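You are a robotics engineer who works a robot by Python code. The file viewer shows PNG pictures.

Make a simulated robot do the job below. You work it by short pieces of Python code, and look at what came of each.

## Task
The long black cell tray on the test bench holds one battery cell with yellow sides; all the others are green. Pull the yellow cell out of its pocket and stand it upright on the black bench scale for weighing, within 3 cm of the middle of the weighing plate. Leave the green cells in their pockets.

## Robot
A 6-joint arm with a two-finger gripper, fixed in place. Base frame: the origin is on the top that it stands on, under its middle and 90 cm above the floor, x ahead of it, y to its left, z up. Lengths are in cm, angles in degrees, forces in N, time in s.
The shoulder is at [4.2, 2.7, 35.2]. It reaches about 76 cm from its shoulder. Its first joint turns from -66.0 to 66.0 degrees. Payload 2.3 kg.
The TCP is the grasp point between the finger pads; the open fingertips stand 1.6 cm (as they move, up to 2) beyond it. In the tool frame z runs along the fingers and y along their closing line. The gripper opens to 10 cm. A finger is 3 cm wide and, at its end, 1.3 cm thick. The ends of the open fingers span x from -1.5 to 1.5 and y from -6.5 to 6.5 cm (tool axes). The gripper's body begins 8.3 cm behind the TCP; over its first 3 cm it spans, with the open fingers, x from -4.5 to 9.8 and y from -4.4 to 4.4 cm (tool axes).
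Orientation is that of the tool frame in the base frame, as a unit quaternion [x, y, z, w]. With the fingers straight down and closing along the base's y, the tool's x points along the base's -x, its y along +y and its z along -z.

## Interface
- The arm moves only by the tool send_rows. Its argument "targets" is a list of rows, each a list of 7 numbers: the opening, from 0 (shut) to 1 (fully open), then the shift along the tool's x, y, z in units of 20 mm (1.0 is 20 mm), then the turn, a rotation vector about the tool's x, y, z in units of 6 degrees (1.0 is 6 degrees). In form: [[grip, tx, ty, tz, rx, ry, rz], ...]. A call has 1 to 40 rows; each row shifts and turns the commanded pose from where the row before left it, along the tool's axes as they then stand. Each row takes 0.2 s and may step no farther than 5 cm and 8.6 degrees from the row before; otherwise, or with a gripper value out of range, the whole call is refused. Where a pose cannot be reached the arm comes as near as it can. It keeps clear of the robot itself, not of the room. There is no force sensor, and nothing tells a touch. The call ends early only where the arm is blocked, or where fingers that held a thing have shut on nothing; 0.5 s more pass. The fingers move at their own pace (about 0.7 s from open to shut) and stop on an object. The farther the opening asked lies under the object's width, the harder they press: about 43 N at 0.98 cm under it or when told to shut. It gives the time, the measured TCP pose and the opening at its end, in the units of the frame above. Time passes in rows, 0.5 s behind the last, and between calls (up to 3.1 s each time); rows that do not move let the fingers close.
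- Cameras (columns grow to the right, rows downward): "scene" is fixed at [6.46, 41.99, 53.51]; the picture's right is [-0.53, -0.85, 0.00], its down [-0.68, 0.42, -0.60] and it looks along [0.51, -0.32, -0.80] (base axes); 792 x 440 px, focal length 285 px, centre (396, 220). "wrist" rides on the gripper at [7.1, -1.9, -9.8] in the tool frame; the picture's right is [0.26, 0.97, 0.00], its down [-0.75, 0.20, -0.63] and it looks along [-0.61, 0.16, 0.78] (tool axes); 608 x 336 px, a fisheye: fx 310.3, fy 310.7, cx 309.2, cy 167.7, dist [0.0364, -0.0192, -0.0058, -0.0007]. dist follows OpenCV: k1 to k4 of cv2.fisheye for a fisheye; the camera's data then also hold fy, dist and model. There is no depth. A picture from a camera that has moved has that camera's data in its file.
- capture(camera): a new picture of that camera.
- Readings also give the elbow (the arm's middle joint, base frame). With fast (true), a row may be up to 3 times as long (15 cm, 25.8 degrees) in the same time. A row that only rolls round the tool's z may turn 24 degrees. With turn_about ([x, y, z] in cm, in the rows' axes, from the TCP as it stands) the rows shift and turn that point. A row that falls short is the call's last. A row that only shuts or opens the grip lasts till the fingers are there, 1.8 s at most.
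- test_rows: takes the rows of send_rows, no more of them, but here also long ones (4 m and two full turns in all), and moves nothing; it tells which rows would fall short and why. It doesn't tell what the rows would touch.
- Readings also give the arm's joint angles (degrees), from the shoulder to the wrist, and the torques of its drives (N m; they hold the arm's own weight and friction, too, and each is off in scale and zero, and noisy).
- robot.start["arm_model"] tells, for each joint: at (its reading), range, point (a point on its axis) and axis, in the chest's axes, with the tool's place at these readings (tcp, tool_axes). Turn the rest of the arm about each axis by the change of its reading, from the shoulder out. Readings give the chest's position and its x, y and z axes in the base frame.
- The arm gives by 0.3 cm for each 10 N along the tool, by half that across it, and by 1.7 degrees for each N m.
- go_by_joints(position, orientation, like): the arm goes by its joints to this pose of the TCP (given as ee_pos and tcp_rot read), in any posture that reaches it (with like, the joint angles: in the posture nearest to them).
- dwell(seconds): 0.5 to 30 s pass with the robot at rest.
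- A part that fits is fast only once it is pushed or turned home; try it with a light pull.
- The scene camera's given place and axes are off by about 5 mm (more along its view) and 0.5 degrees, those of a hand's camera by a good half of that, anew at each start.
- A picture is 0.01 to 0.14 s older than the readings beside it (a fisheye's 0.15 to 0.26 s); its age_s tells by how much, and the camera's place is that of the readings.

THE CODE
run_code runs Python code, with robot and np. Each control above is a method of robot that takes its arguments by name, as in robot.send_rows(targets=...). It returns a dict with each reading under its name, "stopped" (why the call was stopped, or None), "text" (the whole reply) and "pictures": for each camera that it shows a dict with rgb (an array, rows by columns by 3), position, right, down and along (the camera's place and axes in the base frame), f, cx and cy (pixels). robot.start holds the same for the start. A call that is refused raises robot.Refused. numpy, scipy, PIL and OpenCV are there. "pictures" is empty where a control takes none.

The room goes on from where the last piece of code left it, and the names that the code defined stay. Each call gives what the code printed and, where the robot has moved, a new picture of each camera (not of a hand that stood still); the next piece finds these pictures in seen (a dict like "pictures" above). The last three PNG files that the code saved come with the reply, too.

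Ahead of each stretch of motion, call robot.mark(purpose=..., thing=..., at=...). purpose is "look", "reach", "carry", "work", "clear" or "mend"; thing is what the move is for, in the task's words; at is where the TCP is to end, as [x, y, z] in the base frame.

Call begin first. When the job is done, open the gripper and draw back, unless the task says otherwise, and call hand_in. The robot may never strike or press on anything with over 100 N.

Request:
begin()

```text
The code runs in /workdir/runs/start0.
clock: 0.0
ee_pos: [38.1, 24.41, 20.58]
tcp_rot: [0.0, 1.0, -0.001, 0.0]
width: 10.02
joint angles: [-32.6, 39.0, 0.0, 94.2, 0.0, 46.8, 32.6]
joint torques: [0.14, -11.6, -0.1, -2.99, -0.01, 0.0, -0.1]
elbow: [21.55, 13.45, 56.59]
chest position: [-0.13, -0.1, 35.22]
chest axes: [[1.0, 0.0, 0.0], [0.0, 1.0, 0.0], [0.0, 0.0, 1.0]]
at 0 s; pictures: scene, wrist
```

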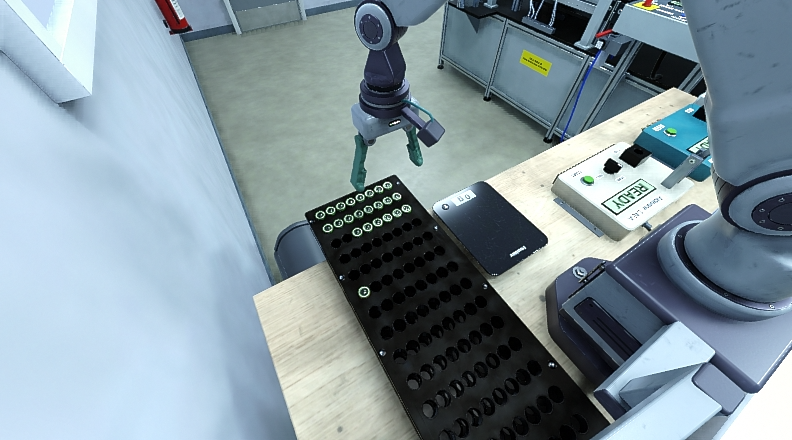

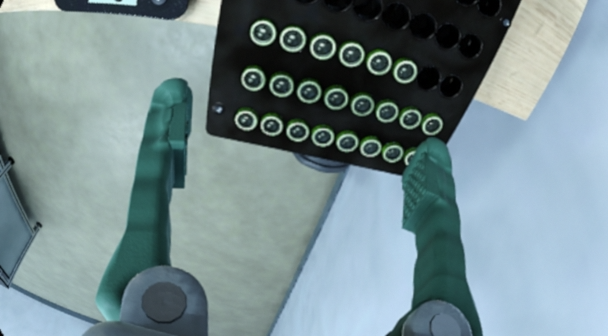

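```python
from PIL import Image
import cv2
s=robot.start
print({k:v for k,v in s.items() if k not in('pictures',)})
for c,p in s['pictures'].items():
    print(c,{k:v for k,v in p.items() if k!='rgb'})
im=s['pictures']['scene']['rgb']
Image.fromarray(im[160:330,290:570]).resize((1400,850),Image.LANCZOS).save('a.png')
Image.fromarray(im[270:315,340:390]).resize((900,810),Image.BICUBIC).save('b.png')
Image.fromarray(s['pictures']['wrist']['rgb']).resize((1520,840),Image.LANCZOS).save('c.png')
```

```text
{'stopped': None, 'text': 'clock: 0.0\nee_pos: [38.1, 24.41, 20.58]\ntcp_rot: [0.0, 1.0, -0.001, 0.0]\nwidth: 10.02\njoint angles: [-32.6, 39.0, 0.0, 94.2, 0.0, 46.8, 32.6]\njoint torques: [0.14, -11.6, -0.1, -2.99, -0.01, 0.0, -0.1]\nelbow: [21.55, 13.45, 56.59]\nchest position: [-0.13, -0.1, 35.22]\nchest axes: [[1.0, 0.0, 0.0], [0.0, 1.0, 0.0], [0.0, 0.0, 1.0]]', 'clock': 0.0, 'ee_pos': [38.1, 24.41, 20.58], 'tcp_rot': [0.0, 1.0, -0.001, 0.0], 'width': 10.02, 'joint angles': [-32.6, 39.0, 0.0, 94.2, 0.0, 46.8, 32.6], 'joint torques': [0.14, -11.6, -0.1, -2.99, -0.01, 0.0, -0.1], 'elbow': [21.55, 13.45, 56.59], 'chest position': [-0.13, -0.1, 35.22], 'chest axes': [[1.0, 0.0, 0.0], [0.0, 1.0, 0.0], [0.0, 0.0, 1.0]], 'arm_model': {'at': [-32.61, 39.0, 0.0, 94.18, -0.01, 46.81, 32.62], 'range': [[-64.0, 64.0], [-84.0, 118.0], [0.0, 0.0], [2.0, 147.0], [-164.0, 164.0], [-115.0, 115.0], [-172.0, 172.0]], 'point': [[0.0, 0.0, -11.2], [4.21, 2.69, 0.0], [8.93, 5.72, 6.93], [21.66, 13.86, 21.44], [27.94, 17.88, 18.02], [38.09, 24.37, 6.71], [38.09, 24.37, 0.41]], 'axis': [[0.0, 0.0, -1.0], [-0.539, 0.8423, 0.0], [0.0, 0.0, 0.0], [-0.539, 0.8423, 0.0], [0.6142, 0.393, -0.6844], [-0.539, 0.8423, -0.0001], [0.0001, 0.0, -1.0]], 'slides': [False, False, False, False, False, False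, False], 'tcp': [38.09, 24.37, -14.59], 'tool_axes': [[-1.0, 0.0, -0.0001], [0.0, 1.0, 0.0], [0.0001, 0.0, -1.0]]}}
scene {'position': array([ 6.46, 41.99, 53.51]), 'right': array([-0.5269, -0.8499,  0.    ]), 'down': array([-0.6805,  0.4219, -0.5991]), 'along': array([ 0.5092, -0.3157, -0.8007]), 'f': 285.2, 'cx': 396.0, 'cy': 220.0, 'age_s': 0.037}
wrist {'position': array([30.94, 22.31, 30.32]), 'right': array([-2.575e-01,  9.663e-01,  1.000e-04]), 'down': array([0.7508, 0.2   , 0.6296]), 'along': array([ 0.6083,  0.1622, -0.777 ]), 'f': 310.3, 'cx': 309.2, 'cy': 167.7, 'fy': 310.7, 'dist': array([ 0.0364, -0.0192, -0.0058, -0.0007]), 'model': 'fisheye', 'age_s': 0.182}
at 0 s; pictures: a.png, b.png, c.png
```

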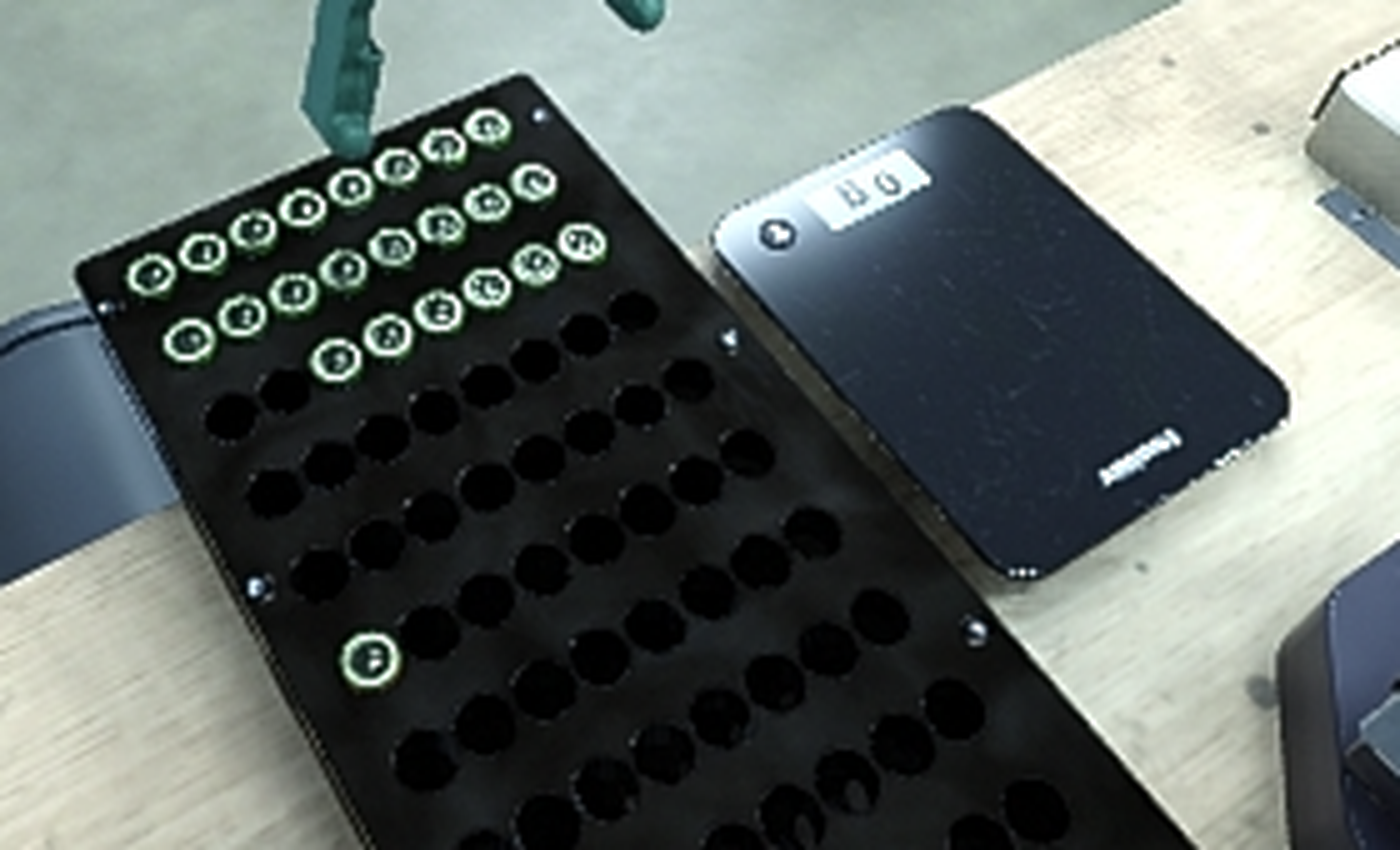

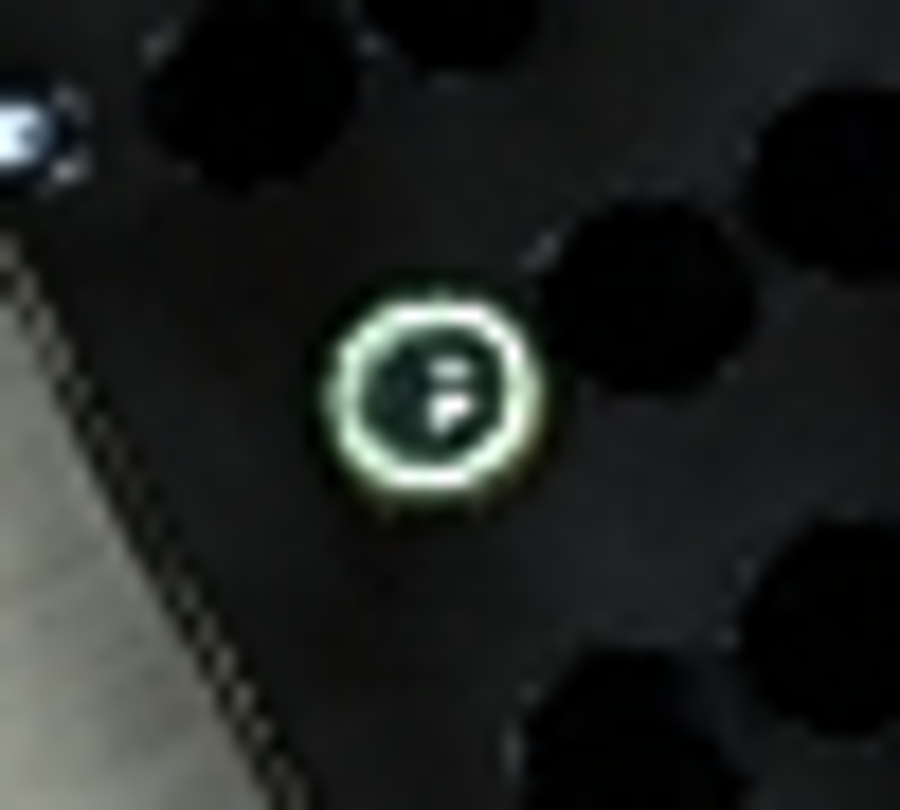

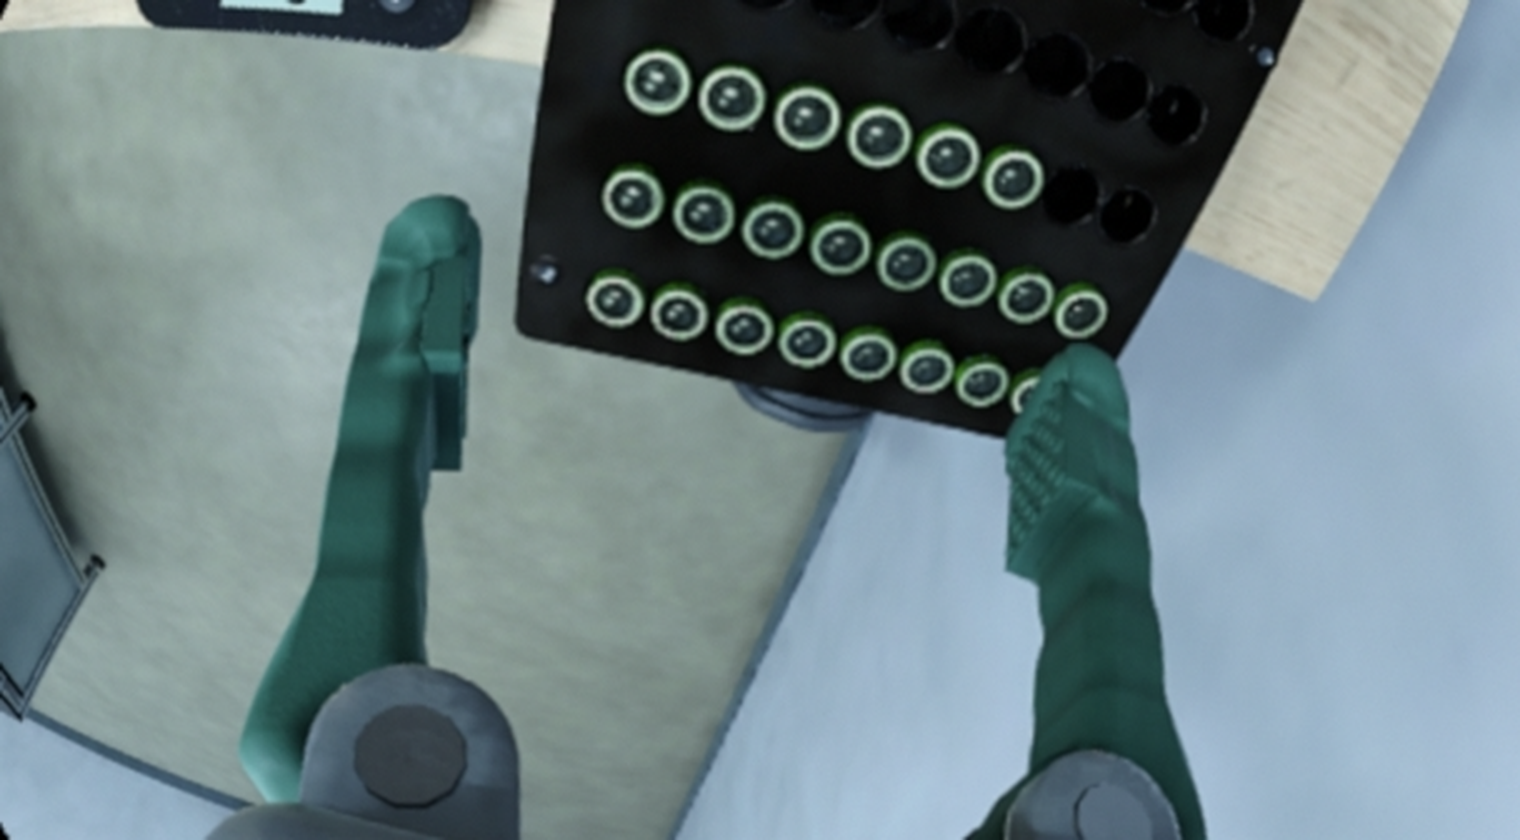

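```python
from scipy.spatial.transform import Rotation as R
def ray(p,u,v):
    if p.get('model')=='fisheye':
        K=np.array([[p['f'],0,p['cx']],[0,p['fy'],p['cy']],[0,0,1.]])
        x,y=cv2.fisheye.undistortPoints(np.array([[[u,v]]],float),K,np.array(p['dist'],float))[0,0]
    else:
        x,y=(u-p['cx'])/p['f'],(v-p['cy'])/p['f']
    d=p['right']*x+p['down']*y+p['along']
    return np.array(p['position']),d/np.linalg.norm(d)
def proj(p,X):
    d=np.array(X,float)-p['position']
    c=np.array([d@p['right'],d@p['down'],d@p['along']])
    if p.get('model')=='fisheye':
        r=np.hypot(c[0],c[1]);th=np.arctan2(r,c[2]);k=p['dist']
        td=th*(1+k[0]*th**2+k[1]*th**4+k[2]*th**6+k[3]*th**8)
        return np.array([p['cx']+p['f']*td*c[0]/r,p['cy']+p['fy']*td*c[1]/r])
    return np.array([p['cx']+p['f']*c[0]/c[2],p['cy']+p['f']*c[1]/c[2]])
def tri(*rays):
    A=np.zeros((3,3));b=np.zeros(3)
    for o,d in rays:
        M=np.eye(3)-np.outer(d,d);A+=M;b+=M@o
    X=np.linalg.solve(A,b)
    return X,[float(np.linalg.norm(np.cross(X-o,d))) for o,d in rays]
def onz(p,u,v,z):
    o,d=ray(p,u,v);return o+d*(z-o[2])/d[2]
S0=s['pictures']['scene'];W0=s['pictures']['wrist']
def sa(x,y): return (290+(x+.5)/5-.5,160+(y+.5)/5-.5)
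def wa(x,y): return ((x+.5)/2.5-.5,(y+.5)/2.5-.5)
pairs={'r3c1':((582,243),(657,82)),'r3c2':((536,265),(731,99)),'r3c3':((488,289),(807,118)),'r3c4':((438,312),(879,137)),'r3c5':((388,335),(948,157)),'r3c6':((336,360),(1013,179)),
'r2c1':((533,182),(633,198)),'r2c4':((392,247),(840,246)),'r2c8':((189,341),(1080,313)),
'r1c1':((487,127),(615,300)),'r1c4':((350,187),(807,342)),'r1c7':((203,253),(981,383)),
'screw1':((540,116),(545,271)),'screw2':((258,587),(1266,56)),'scalebtn':((778,235),(395,-2))}
for k,(a,b) in pairs.items():
    X,e=tri(ray(S0,*sa(*a)),ray(W0,*wa(*b)));print(k,X.round(2),np.round(e,2))
X,e=tri(ray(S0,253,296),ray(W0,*wa(1316,301)));print('table corner',X,e)
for z in (4,5,6,7,8): print(z,onz(S0,*sa(370,660),z))
```

```text
r3c1 [37.36 20.43  7.36] [0.04 0.04]
r3c2 [37.35 22.69  7.4 ] [0.04 0.04]
r3c3 [37.33 25.02  7.42] [0.06 0.06]
r3c4 [37.33 27.31  7.46] [0.02 0.02]
r3c5 [37.3  29.57  7.55] [0. 0.]
r3c6 [37.34 31.86  7.52] [0.01 0.01]
r2c1 [41.2  20.43  7.5 ] [0.03 0.03]
r2c4 [41.22 27.28  7.48] [0.01 0.01]
r2c8 [41.22 36.38  7.51] [0.01 0.01]
r1c1 [45.06 20.44  7.5 ] [0.04 0.04]
r1c4 [45.02 27.27  7.58] [0.02 0.02]
r1c7 [45.1  34.08  7.47] [0.02 0.02]
screw1 [44.84 17.8   6.94] [0.03 0.03]
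screw2 [30.23 38.57  7.37] [0.01 0.01]
scalebtn [37.85  8.43 -0.33] [0.04 0.04]
table corner [39.80173713 54.54132466 -0.55345655] [0.01068583256089152, 0.010685832560892663]
4 [27.18929815 36.09585121  4.        ]
5 [26.77060904 36.21490087  5.        ]
6 [26.35191992 36.33395054  6.        ]
7 [25.9332308 36.4530002  7.       ]
8 [25.51454169 36.57204986  8.        ]
at 0 s; pictures: none, as the robot has not moved
```

```python
def gam(im,g=0.5): return (255*(im/255.)**g).astype(np.uint8)
def crop(im,x0,y0,x1,y1,k,name,g=1):
    Image.fromarray(gam(im[y0:y1,x0:x1],g)).resize(((x1-x0)*k,(y1-y0)*k),Image.BICUBIC).save(name)
crop(S0['rgb'],420,170,560,285,9,'a.png',0.7)
crop(W0['rgb'],340,0,520,140,8,'b.png',0.5)
crop(S0['rgb'],295,190,400,305,10,'c.png',0.5)
pairs={'r3c7':((284,390),(1072,195)),'r3c8':((231,416),(1129,213)),'r4c8':((274,493),(1177,115)),'r4c7':((329,464),(1119,90)),'r4c6':((383,437),(1057,66)),'r4c5':((434,411),(990,40)),'r5c8':((320,573),(1224,12))}
for k,(a,b) in pairs.items():
    X,e=tri(ray(S0,*sa(*a)),ray(W0,*wa(*b)));print(k,X.round(2),np.round(e,2))
```

```text
r3c7 [37.3  34.15  7.27] [0.01 0.01]
r3c8 [37.2  36.4   7.36] [0.04 0.04]
r4c8 [33.42 36.45  7.24] [0. 0.]
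r4c7 [33.46 34.16  7.21] [0.02 0.02]
r4c6 [33.48 31.89  7.18] [0.01 0.01]
r4c5 [33.49 29.64  7.11] [0.02 0.02]
r5c8 [29.62 36.47  7.27] [0.01 0.01]
at 0 s; pictures: a.png, b.png, c.png
```

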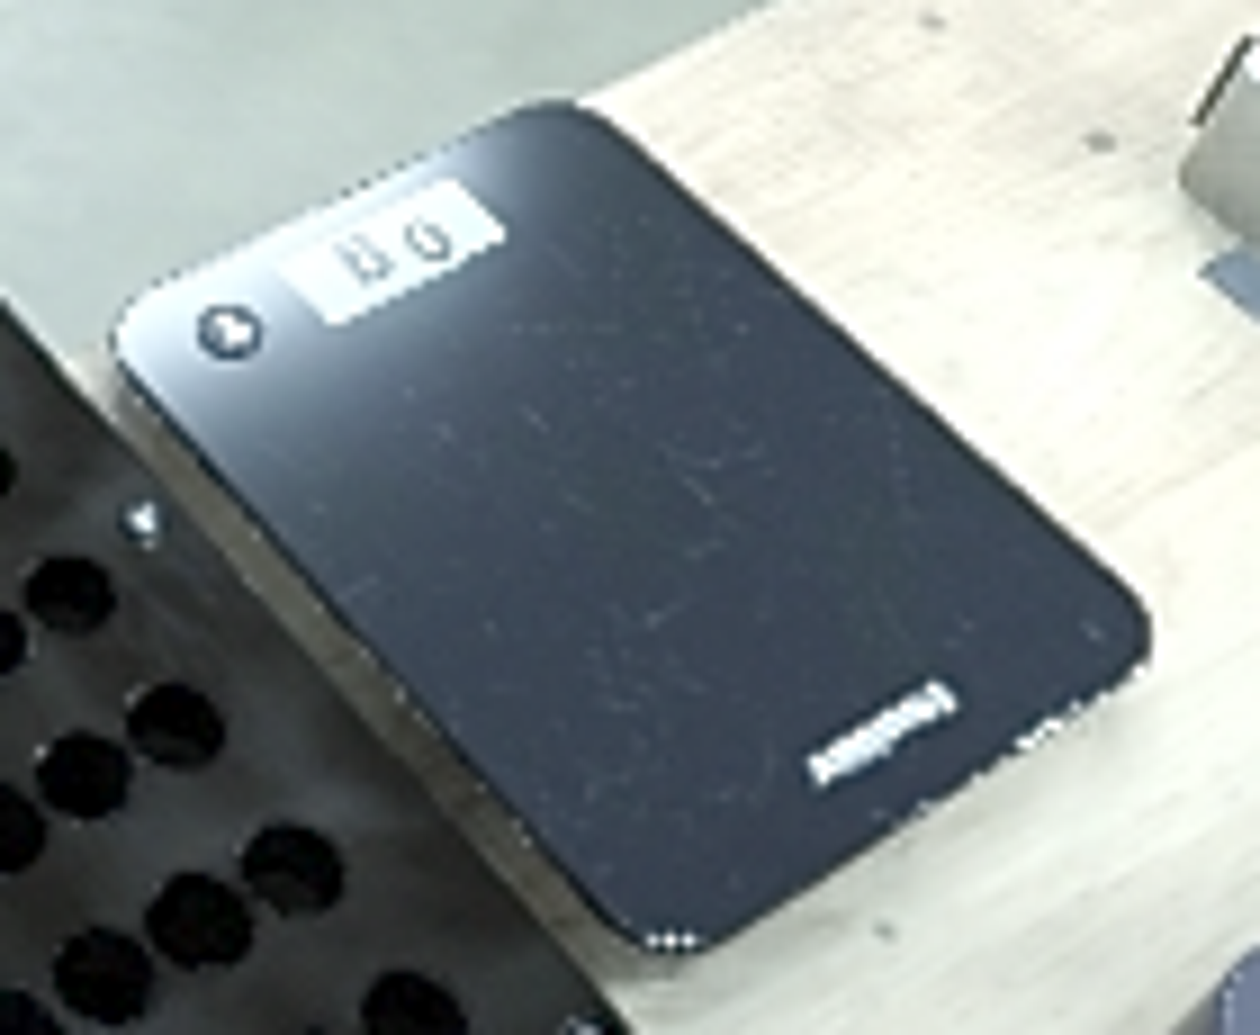

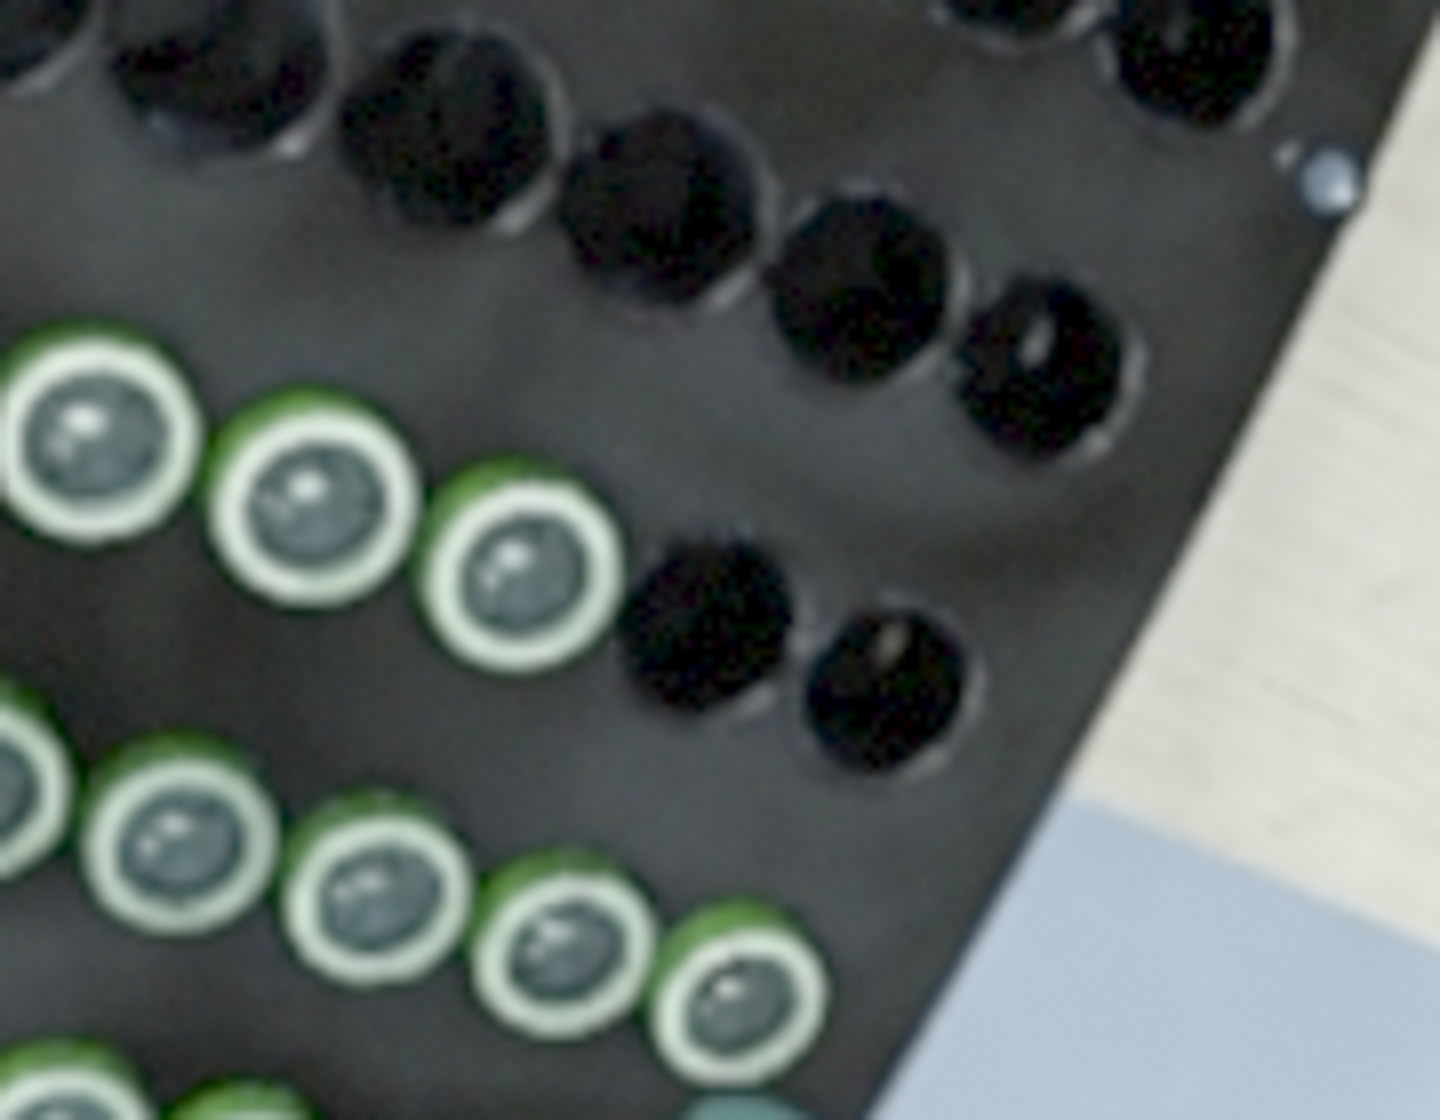

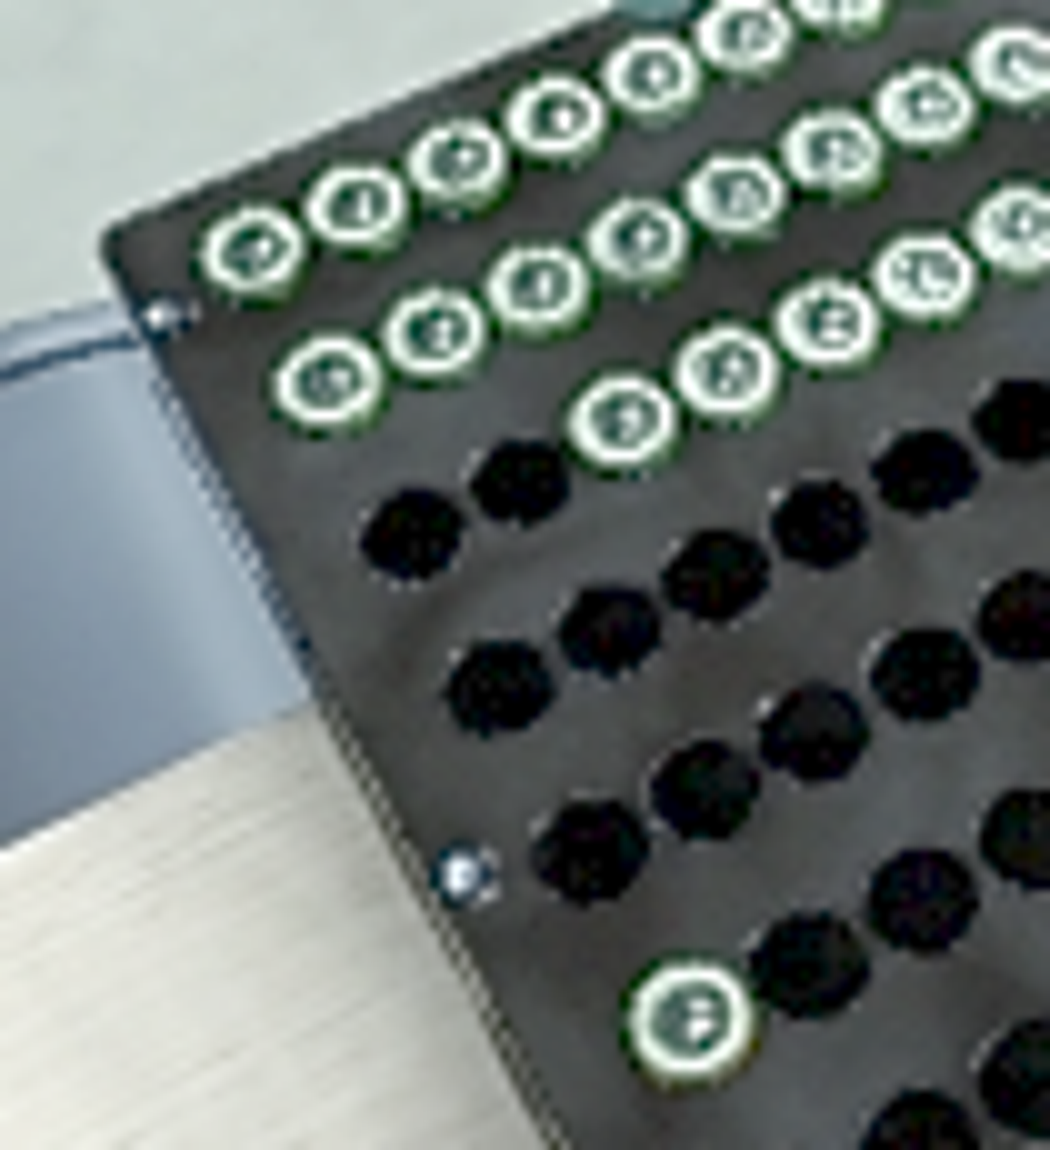

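```python
RD=R.from_quat([0,1,0,0])
cmd={'p':np.array(s['ee_pos'],float),'R':R.from_quat(s['tcp_rot']),'g':1.0}
def mkrows(ps,Rs,gs):
    rows=[];p=cmd['p'];Q=cmd['R']
    for p1,Q1,g in zip(ps,Rs,gs):
        t=Q.inv().apply(p1-p)/2;r=(Q.inv()*Q1).as_rotvec(degrees=True)/6
        rows.append([float(g),*map(float,t),*map(float,r)]);p,Q=p1,Q1
    return rows
def line(p1,n,g=None,Q1=None):
    p1=np.array(p1,float);g=cmd['g'] if g is None else g;Q1=cmd['R'] if Q1 is None else Q1
    u=np.arange(1,n+1)/n;u=u*u*(3-2*u);rv=(cmd['R'].inv()*Q1).as_rotvec()
    return [cmd['p']+(p1-cmd['p'])*a for a in u],[cmd['R']*R.from_rotvec(rv*a) for a in u],[g]*n
def go(path):
    rows=mkrows(*path);r=robot.send_rows(targets=rows)
    cmd.update(p=path[0][-1],R=path[1][-1],g=path[2][-1]);print(r['text']);return r
path=line([25.75,36.5,12.5],9,0.4,RD)
print(robot.test_rows(targets=mkrows(*path))['text'])
robot.mark(purpose='reach',thing='yellow cell',at=[25.75,36.5,12.5])
r1=go(path)
```

```text
every row is in reach
clock: 2.2
ee_pos: [25.71, 36.58, 12.6]
tcp_rot: [0.0, 1.0, -0.002, 0.001]
width: 4.05
joint angles: [-54.9, 49.0, 0.0, 97.5, -0.2, 33.4, 55.0]
joint torques: [0.44, -12.15, -0.17, -2.15, 0.14, -0.12, -0.13]
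elbow: [16.74, 23.8, 52.81]
joints allow a turn about the tool's z of: [110.0, -220.0]
chest position: [-0.13, -0.1, 35.22]
chest axes: [[1.0, 0.0, 0.0], [0.0, 1.0, 0.0], [0.0, 0.0, 1.0]]
at 2 s; pictures: scene, wrist
```

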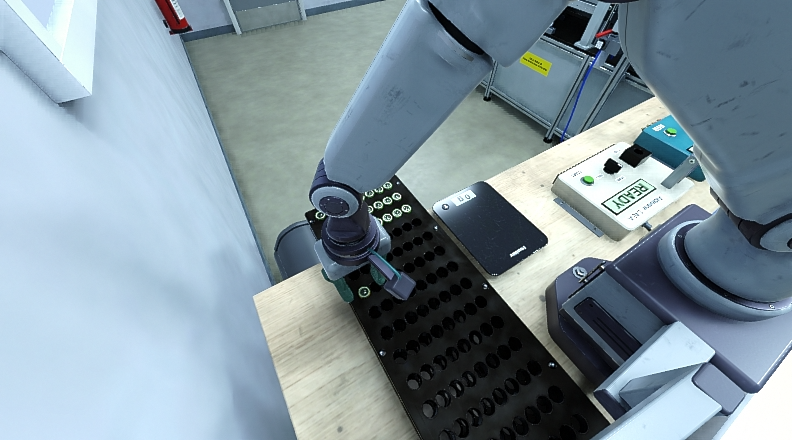

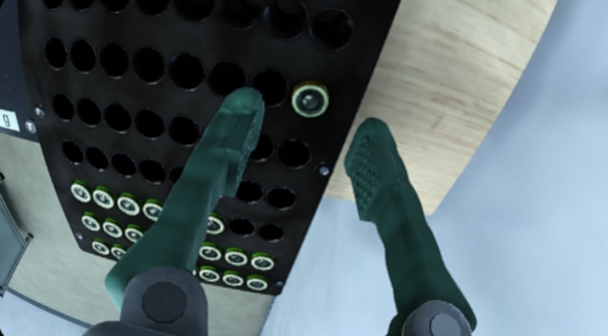

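```python
c=robot.capture(camera='wrist');print(c['text']);W1=c['pictures']['wrist'];S1=seen['scene']
print({k:v for k,v in W1.items() if k!='rgb'})
crop(W1['rgb'],200,55,420,235,6,'a.png',0.6)
crop(W1['rgb'],280,70,340,130,16,'b.png',0.6)
crop(S1['rgb'],310,240,420,320,12,'c.png',0.6)
```

```text
taken
{'position': array([18.61, 34.56, 22.43]), 'right': array([-2.586e-01,  9.660e-01,  2.000e-04]), 'down': array([0.7488, 0.2003, 0.6317]), 'along': array([ 0.6102,  0.1635, -0.7752]), 'f': 310.3, 'cx': 309.2, 'cy': 167.7, 'fy': 310.7, 'dist': array([ 0.0364, -0.0192, -0.0058, -0.0007]), 'model': 'fisheye', 'age_s': 0.185}
at 2 s; pictures: a.png, b.png, c.png
```

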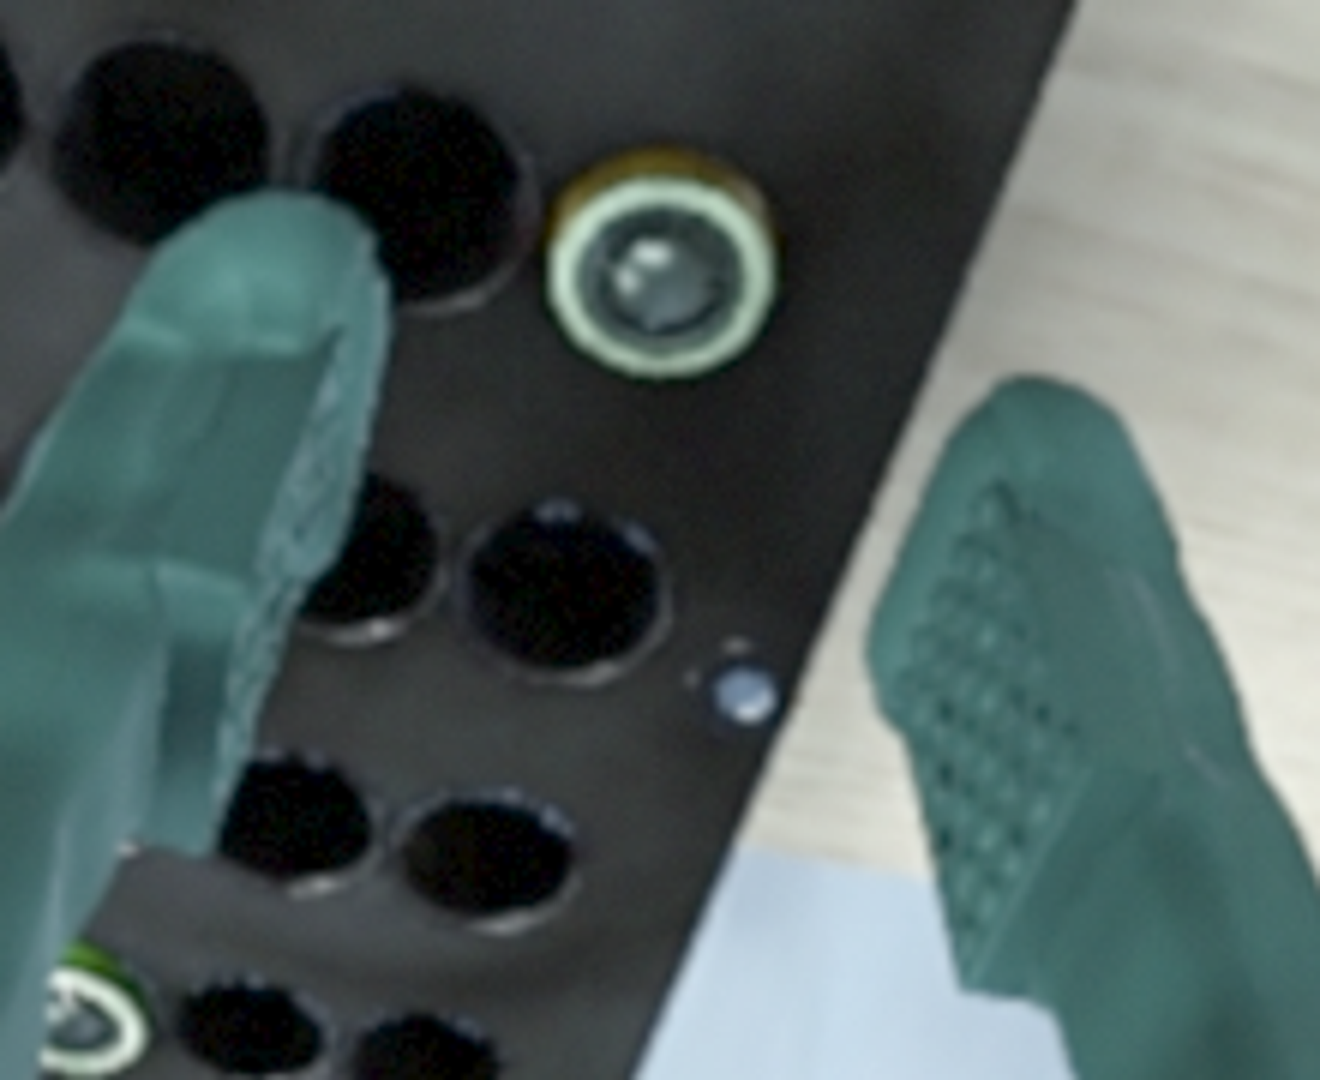

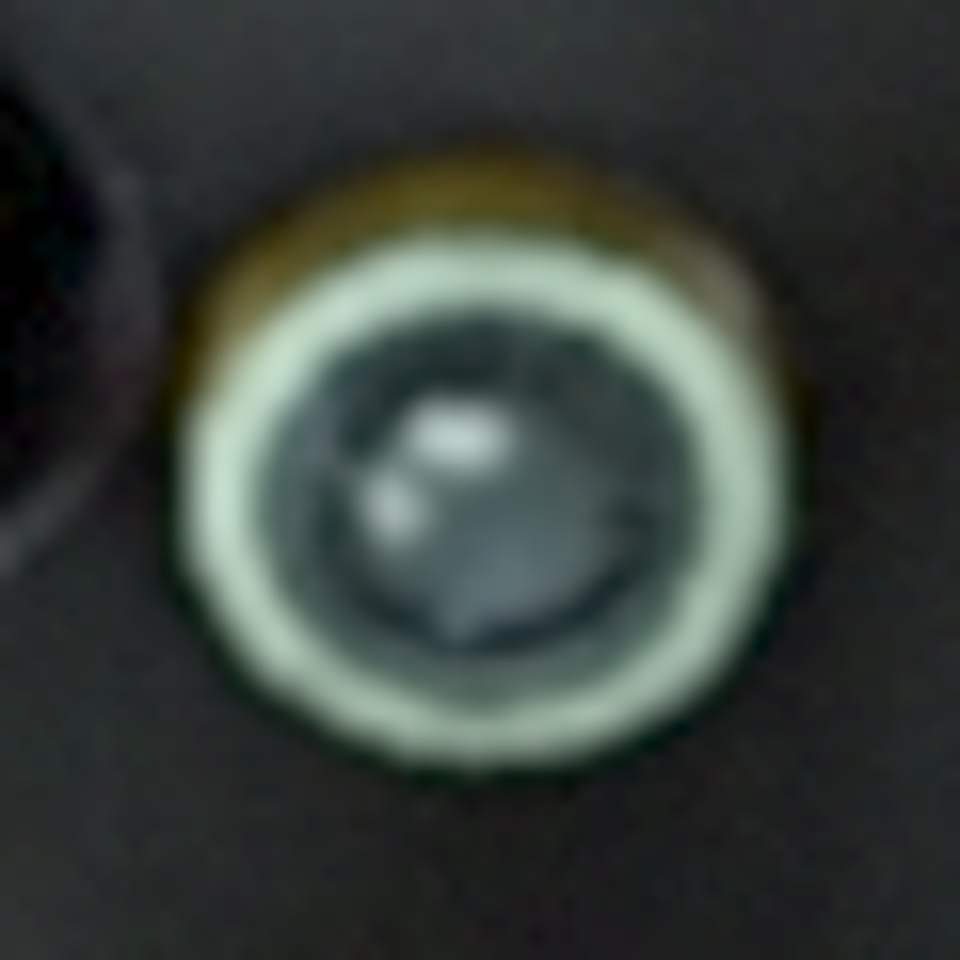

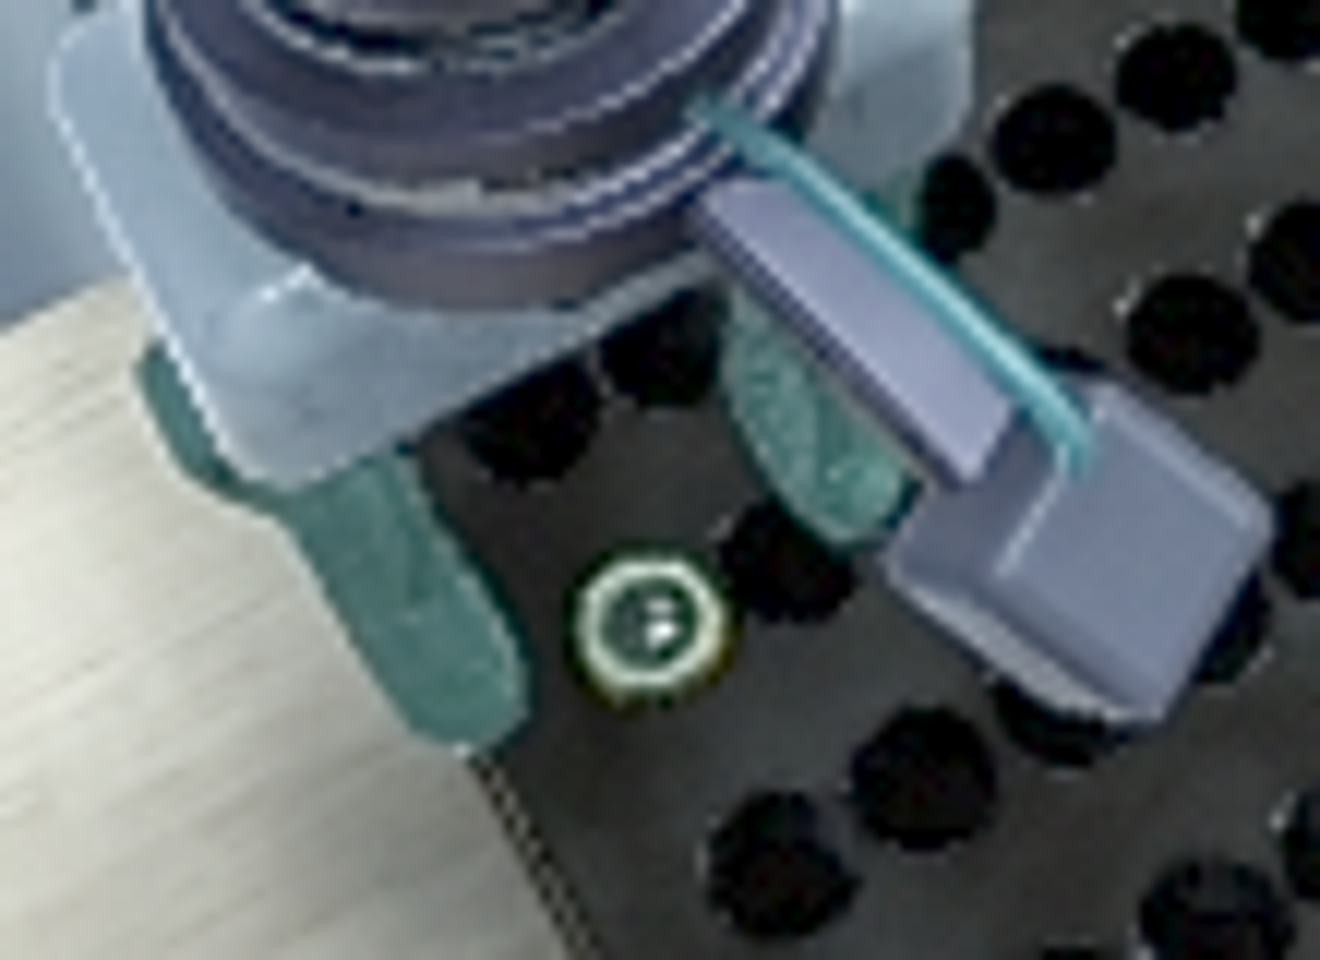

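```python
from scipy.optimize import minimize, least_squares
from scipy.ndimage import map_coordinates
def projN(p,X):
    d=np.atleast_2d(np.array(X,float))-p['position']
    c=np.stack([d@p['right'],d@p['down'],d@p['along']],1)
    if p.get('model')=='fisheye':
        r=np.hypot(c[:,0],c[:,1]);th=np.arctan2(r,c[:,2]);k=p['dist']
        td=th*(1+k[0]*th**2+k[1]*th**4+k[2]*th**6+k[3]*th**8)
        return np.stack([p['cx']+p['f']*td*c[:,0]/r,p['cy']+p['fy']*td*c[:,1]/r],1)
    return np.stack([p['cx']+p['f']*c[:,0]/c[:,2],p['cy']+p['f']*c[:,1]/c[:,2]],1)
A=np.linspace(0,2*np.pi,72,endpoint=False)
def circ(c,r): return np.array(c)+np.stack([r*np.cos(A),r*np.sin(A),0*A],1)
def samp(p,G,X):
    uv=projN(p,X);return map_coordinates(G,[uv[:,1],uv[:,0]],order=1,mode='nearest')
def ringfit(p,c0,z):
    G=p['rgb'].astype(float).mean(2)
    f=lambda q:-(np.sqrt(samp(p,G,circ([*q,z],0.92))+1).mean())
    best=min(((c0[0]+a,c0[1]+b) for a in np.arange(-.5,.51,.1) for b in np.arange(-.5,.51,.1)),key=f)
    o=minimize(f,best,method='Nelder-Mead',options=dict(xatol=1e-3,fatol=1e-4,initial_simplex=np.array(best)+np.array([[0,0],[.05,0],[0,.05]])))
    return o.x,samp(p,G,circ([*o.x,z],0.92)).min()
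cells=[(i,j) for i in (0,1) for j in range(8)]+[(2,j) for j in range(6)]+[(5,7)]
def g0(i,j): return [45.06-3.86*i,20.43+2.285*j]
obs=[]
skip={'S0':[], 'W0':[(0,7),(5,7)],'W1':[(0,2),(0,3),(0,4),(0,5),(1,2),(1,3),(1,4),(1,5),(2,3),(2,4),(2,5)]}
P={'S0':S0,'W0':W0,'W1':W1}
for n,p in P.items():
    for c in cells:
        if c in skip[n]: continue
        q,m=ringfit(p,g0(*c),7.5);print(n,c,(q-g0(*c)).round(2),int(m))
        obs.append((n,c,projN(p,[*q,7.5])[0]))
```

```text
S0 (0, 0) [ 0.01 -0.03] 128
S0 (0, 1) [ 0.02 -0.06] 73
S0 (0, 2) [ 0.01 -0.03] 103
S0 (0, 3) [ 0.01 -0.07] 126
S0 (0, 4) [ 0.05 -0.07] 124
S0 (0, 5) [ 0.04 -0.06] 89
S0 (0, 6) [ 0.06 -0.08] 123
S0 (0, 7) [ 0.08 -0.08] 117
S0 (1, 0) [-0.   -0.02] 123
S0 (1, 1) [ 0.02 -0.03] 119
S0 (1, 2) [ 0.01 -0.05] 67
S0 (1, 3) [ 0.02 -0.02] 98
S0 (1, 4) [ 0.03 -0.02] 84
S0 (1, 5) [ 0.02 -0.05] 103
S0 (1, 6) [ 0.07 -0.07] 93
S0 (1, 7) [ 0.07 -0.08] 142
S0 (2, 0) [-0.04  0.02] 134
S0 (2, 1) [-0.04  0.  ] 119
S0 (2, 2) [-0.02  0.03] 130
S0 (2, 3) [ 0.   -0.02] 103
S0 (2, 4) [ 0.   -0.01] 120
S0 (2, 5) [0.03 0.  ] 121
S0 (5, 7) [-0.01  0.07] 111
W0 (0, 0) [0.1  0.02] 114
W0 (0, 1) [ 0.1  -0.01] 113
W0 (0, 2) [0.11 0.04] 115
W0 (0, 3) [0.09 0.02] 109
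W0 (0, 4) [0.08 0.03] 108
W0 (0, 5) [0.07 0.01] 108
W0 (0, 6) [0.09 0.01] 95
W0 (1, 0) [0.07 0.01] 101
W0 (1, 1) [0.08 0.04] 89
W0 (1, 2) [0.06 0.03] 90
W0 (1, 3) [0.08 0.03] 89
W0 (1, 4) [0.06 0.04] 89
W0 (1, 5) [0.06 0.02] 99
W0 (1, 6) [0.08 0.03] 98
W0 (1, 7) [0.08 0.03] 103
W0 (2, 0) [0.02 0.04] 124
W0 (2, 1) [0.01 0.01] 116
W0 (2, 2) [0.03 0.05] 129
W0 (2, 3) [0.   0.04] 118
W0 (2, 4) [0.01 0.04] 112
W0 (2, 5) [0.03 0.05] 118
W1 (0, 0) [ 0.58 -0.14] 130
W1 (0, 1) [ 0.58 -0.1 ] 44
W1 (0, 6) [0.59 0.04] 126
W1 (0, 7) [0.59 0.11] 123
W1 (1, 0) [ 0.5  -0.18] 129
W1 (1, 1) [ 0.52 -0.11] 138
W1 (1, 6) [0.51 0.04] 126
W1 (1, 7) [0.52 0.08] 134
W1 (2, 0) [ 0.43 -0.15] 132
W1 (2, 1) [ 0.41 -0.15] 144
W1 (2, 2) [ 0.45 -0.07] 137
W1 (5, 7) [0.16 0.13] 89
at 2 s; pictures: none, as the robot has not moved
```

```python
def adj(p,e):
    M=np.stack([p['right'],p['down'],p['along']],1);U,_,Vt=np.linalg.svd(M);M=U@Vt
    q=dict(p);q['position']=np.array(p['position'])+M@e[:3]
    M2=M@R.from_rotvec(e[3:],degrees=True).as_matrix()
    q['right'],q['down'],q['along']=M2.T;return q
obs=[o for o in obs if not(o[0]=='W1' and o[1]==(0,1))]
def grid(g,c):
    a=np.radians(g[5]);u=np.array([np.cos(a),np.sin(a),0]);v=np.array([-np.sin(a),np.cos(a),0])
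    return g[:3]+u*g[3]*(5-c[0])+v*g[4]*(c[1]-7)
def cams(x):
    return {'S0':adj(S0,x[6:12]),'W0':adj(adj(W0,x[12:18]),x[18:24]),'W1':adj(adj(W1,x[12:18]),x[24:30])}
def res(x):
    C=cams(x);r=[]
    for n,c,uv in obs: r+=list((projN(C[n],grid(x[:6],c))[0]-uv)/0.2)
    r+=list(x[6:12]/[.35,.35,.6,.35,.35,.35])+list(x[12:18]/[.2,.2,.3,.2,.2,.2])+list(x[18:30]/([.03]*3+[.08]*3+[.03]*3+[.08]*3))
    return np.array(r)
x0=np.r_[25.8,36.5,7.5,3.86,2.285,0,np.zeros(24)]
o=least_squares(res,x0);sd=np.sqrt(np.diag(np.linalg.inv(o.jac.T@o.jac)))
print(o.cost);print(o.x.round(2).reshape(-1,6));print(sd.round(2).reshape(-1,6))
C=cams(o.x)
crop(S0['rgb'],240,280,280,315,24,'a.png')
crop(W0['rgb'],505,100,545,135,24,'b.png')
crop(W1['rgb'],410,195,450,230,24,'c.png')
```

```text
23.66719493851687
[[ 2.578e+01  3.656e+01  7.740e+00  3.860e+00  2.270e+00 -2.700e-01]
 [ 7.000e-02 -1.200e-01 -1.000e-02 -5.000e-02 -2.000e-01 -4.000e-02]
 [ 4.000e-02 -2.000e-02  3.000e-02 -8.000e-02  6.000e-02  2.000e-01]
 [ 1.000e-02  2.000e-02 -3.000e-02 -6.000e-02  5.000e-02  6.000e-02]
 [-1.000e-02 -2.000e-02  3.000e-02  5.000e-02 -4.000e-02 -2.000e-02]]
[[0.22 0.18 0.25 0.01 0.01 0.13]
 [0.22 0.22 0.28 0.19 0.17 0.14]
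 [0.18 0.18 0.26 0.11 0.1  0.11]
 [0.03 0.03 0.03 0.07 0.07 0.06]
 [0.03 0.03 0.03 0.07 0.07 0.06]]
at 2 s; pictures: a.png, b.png, c.png
```

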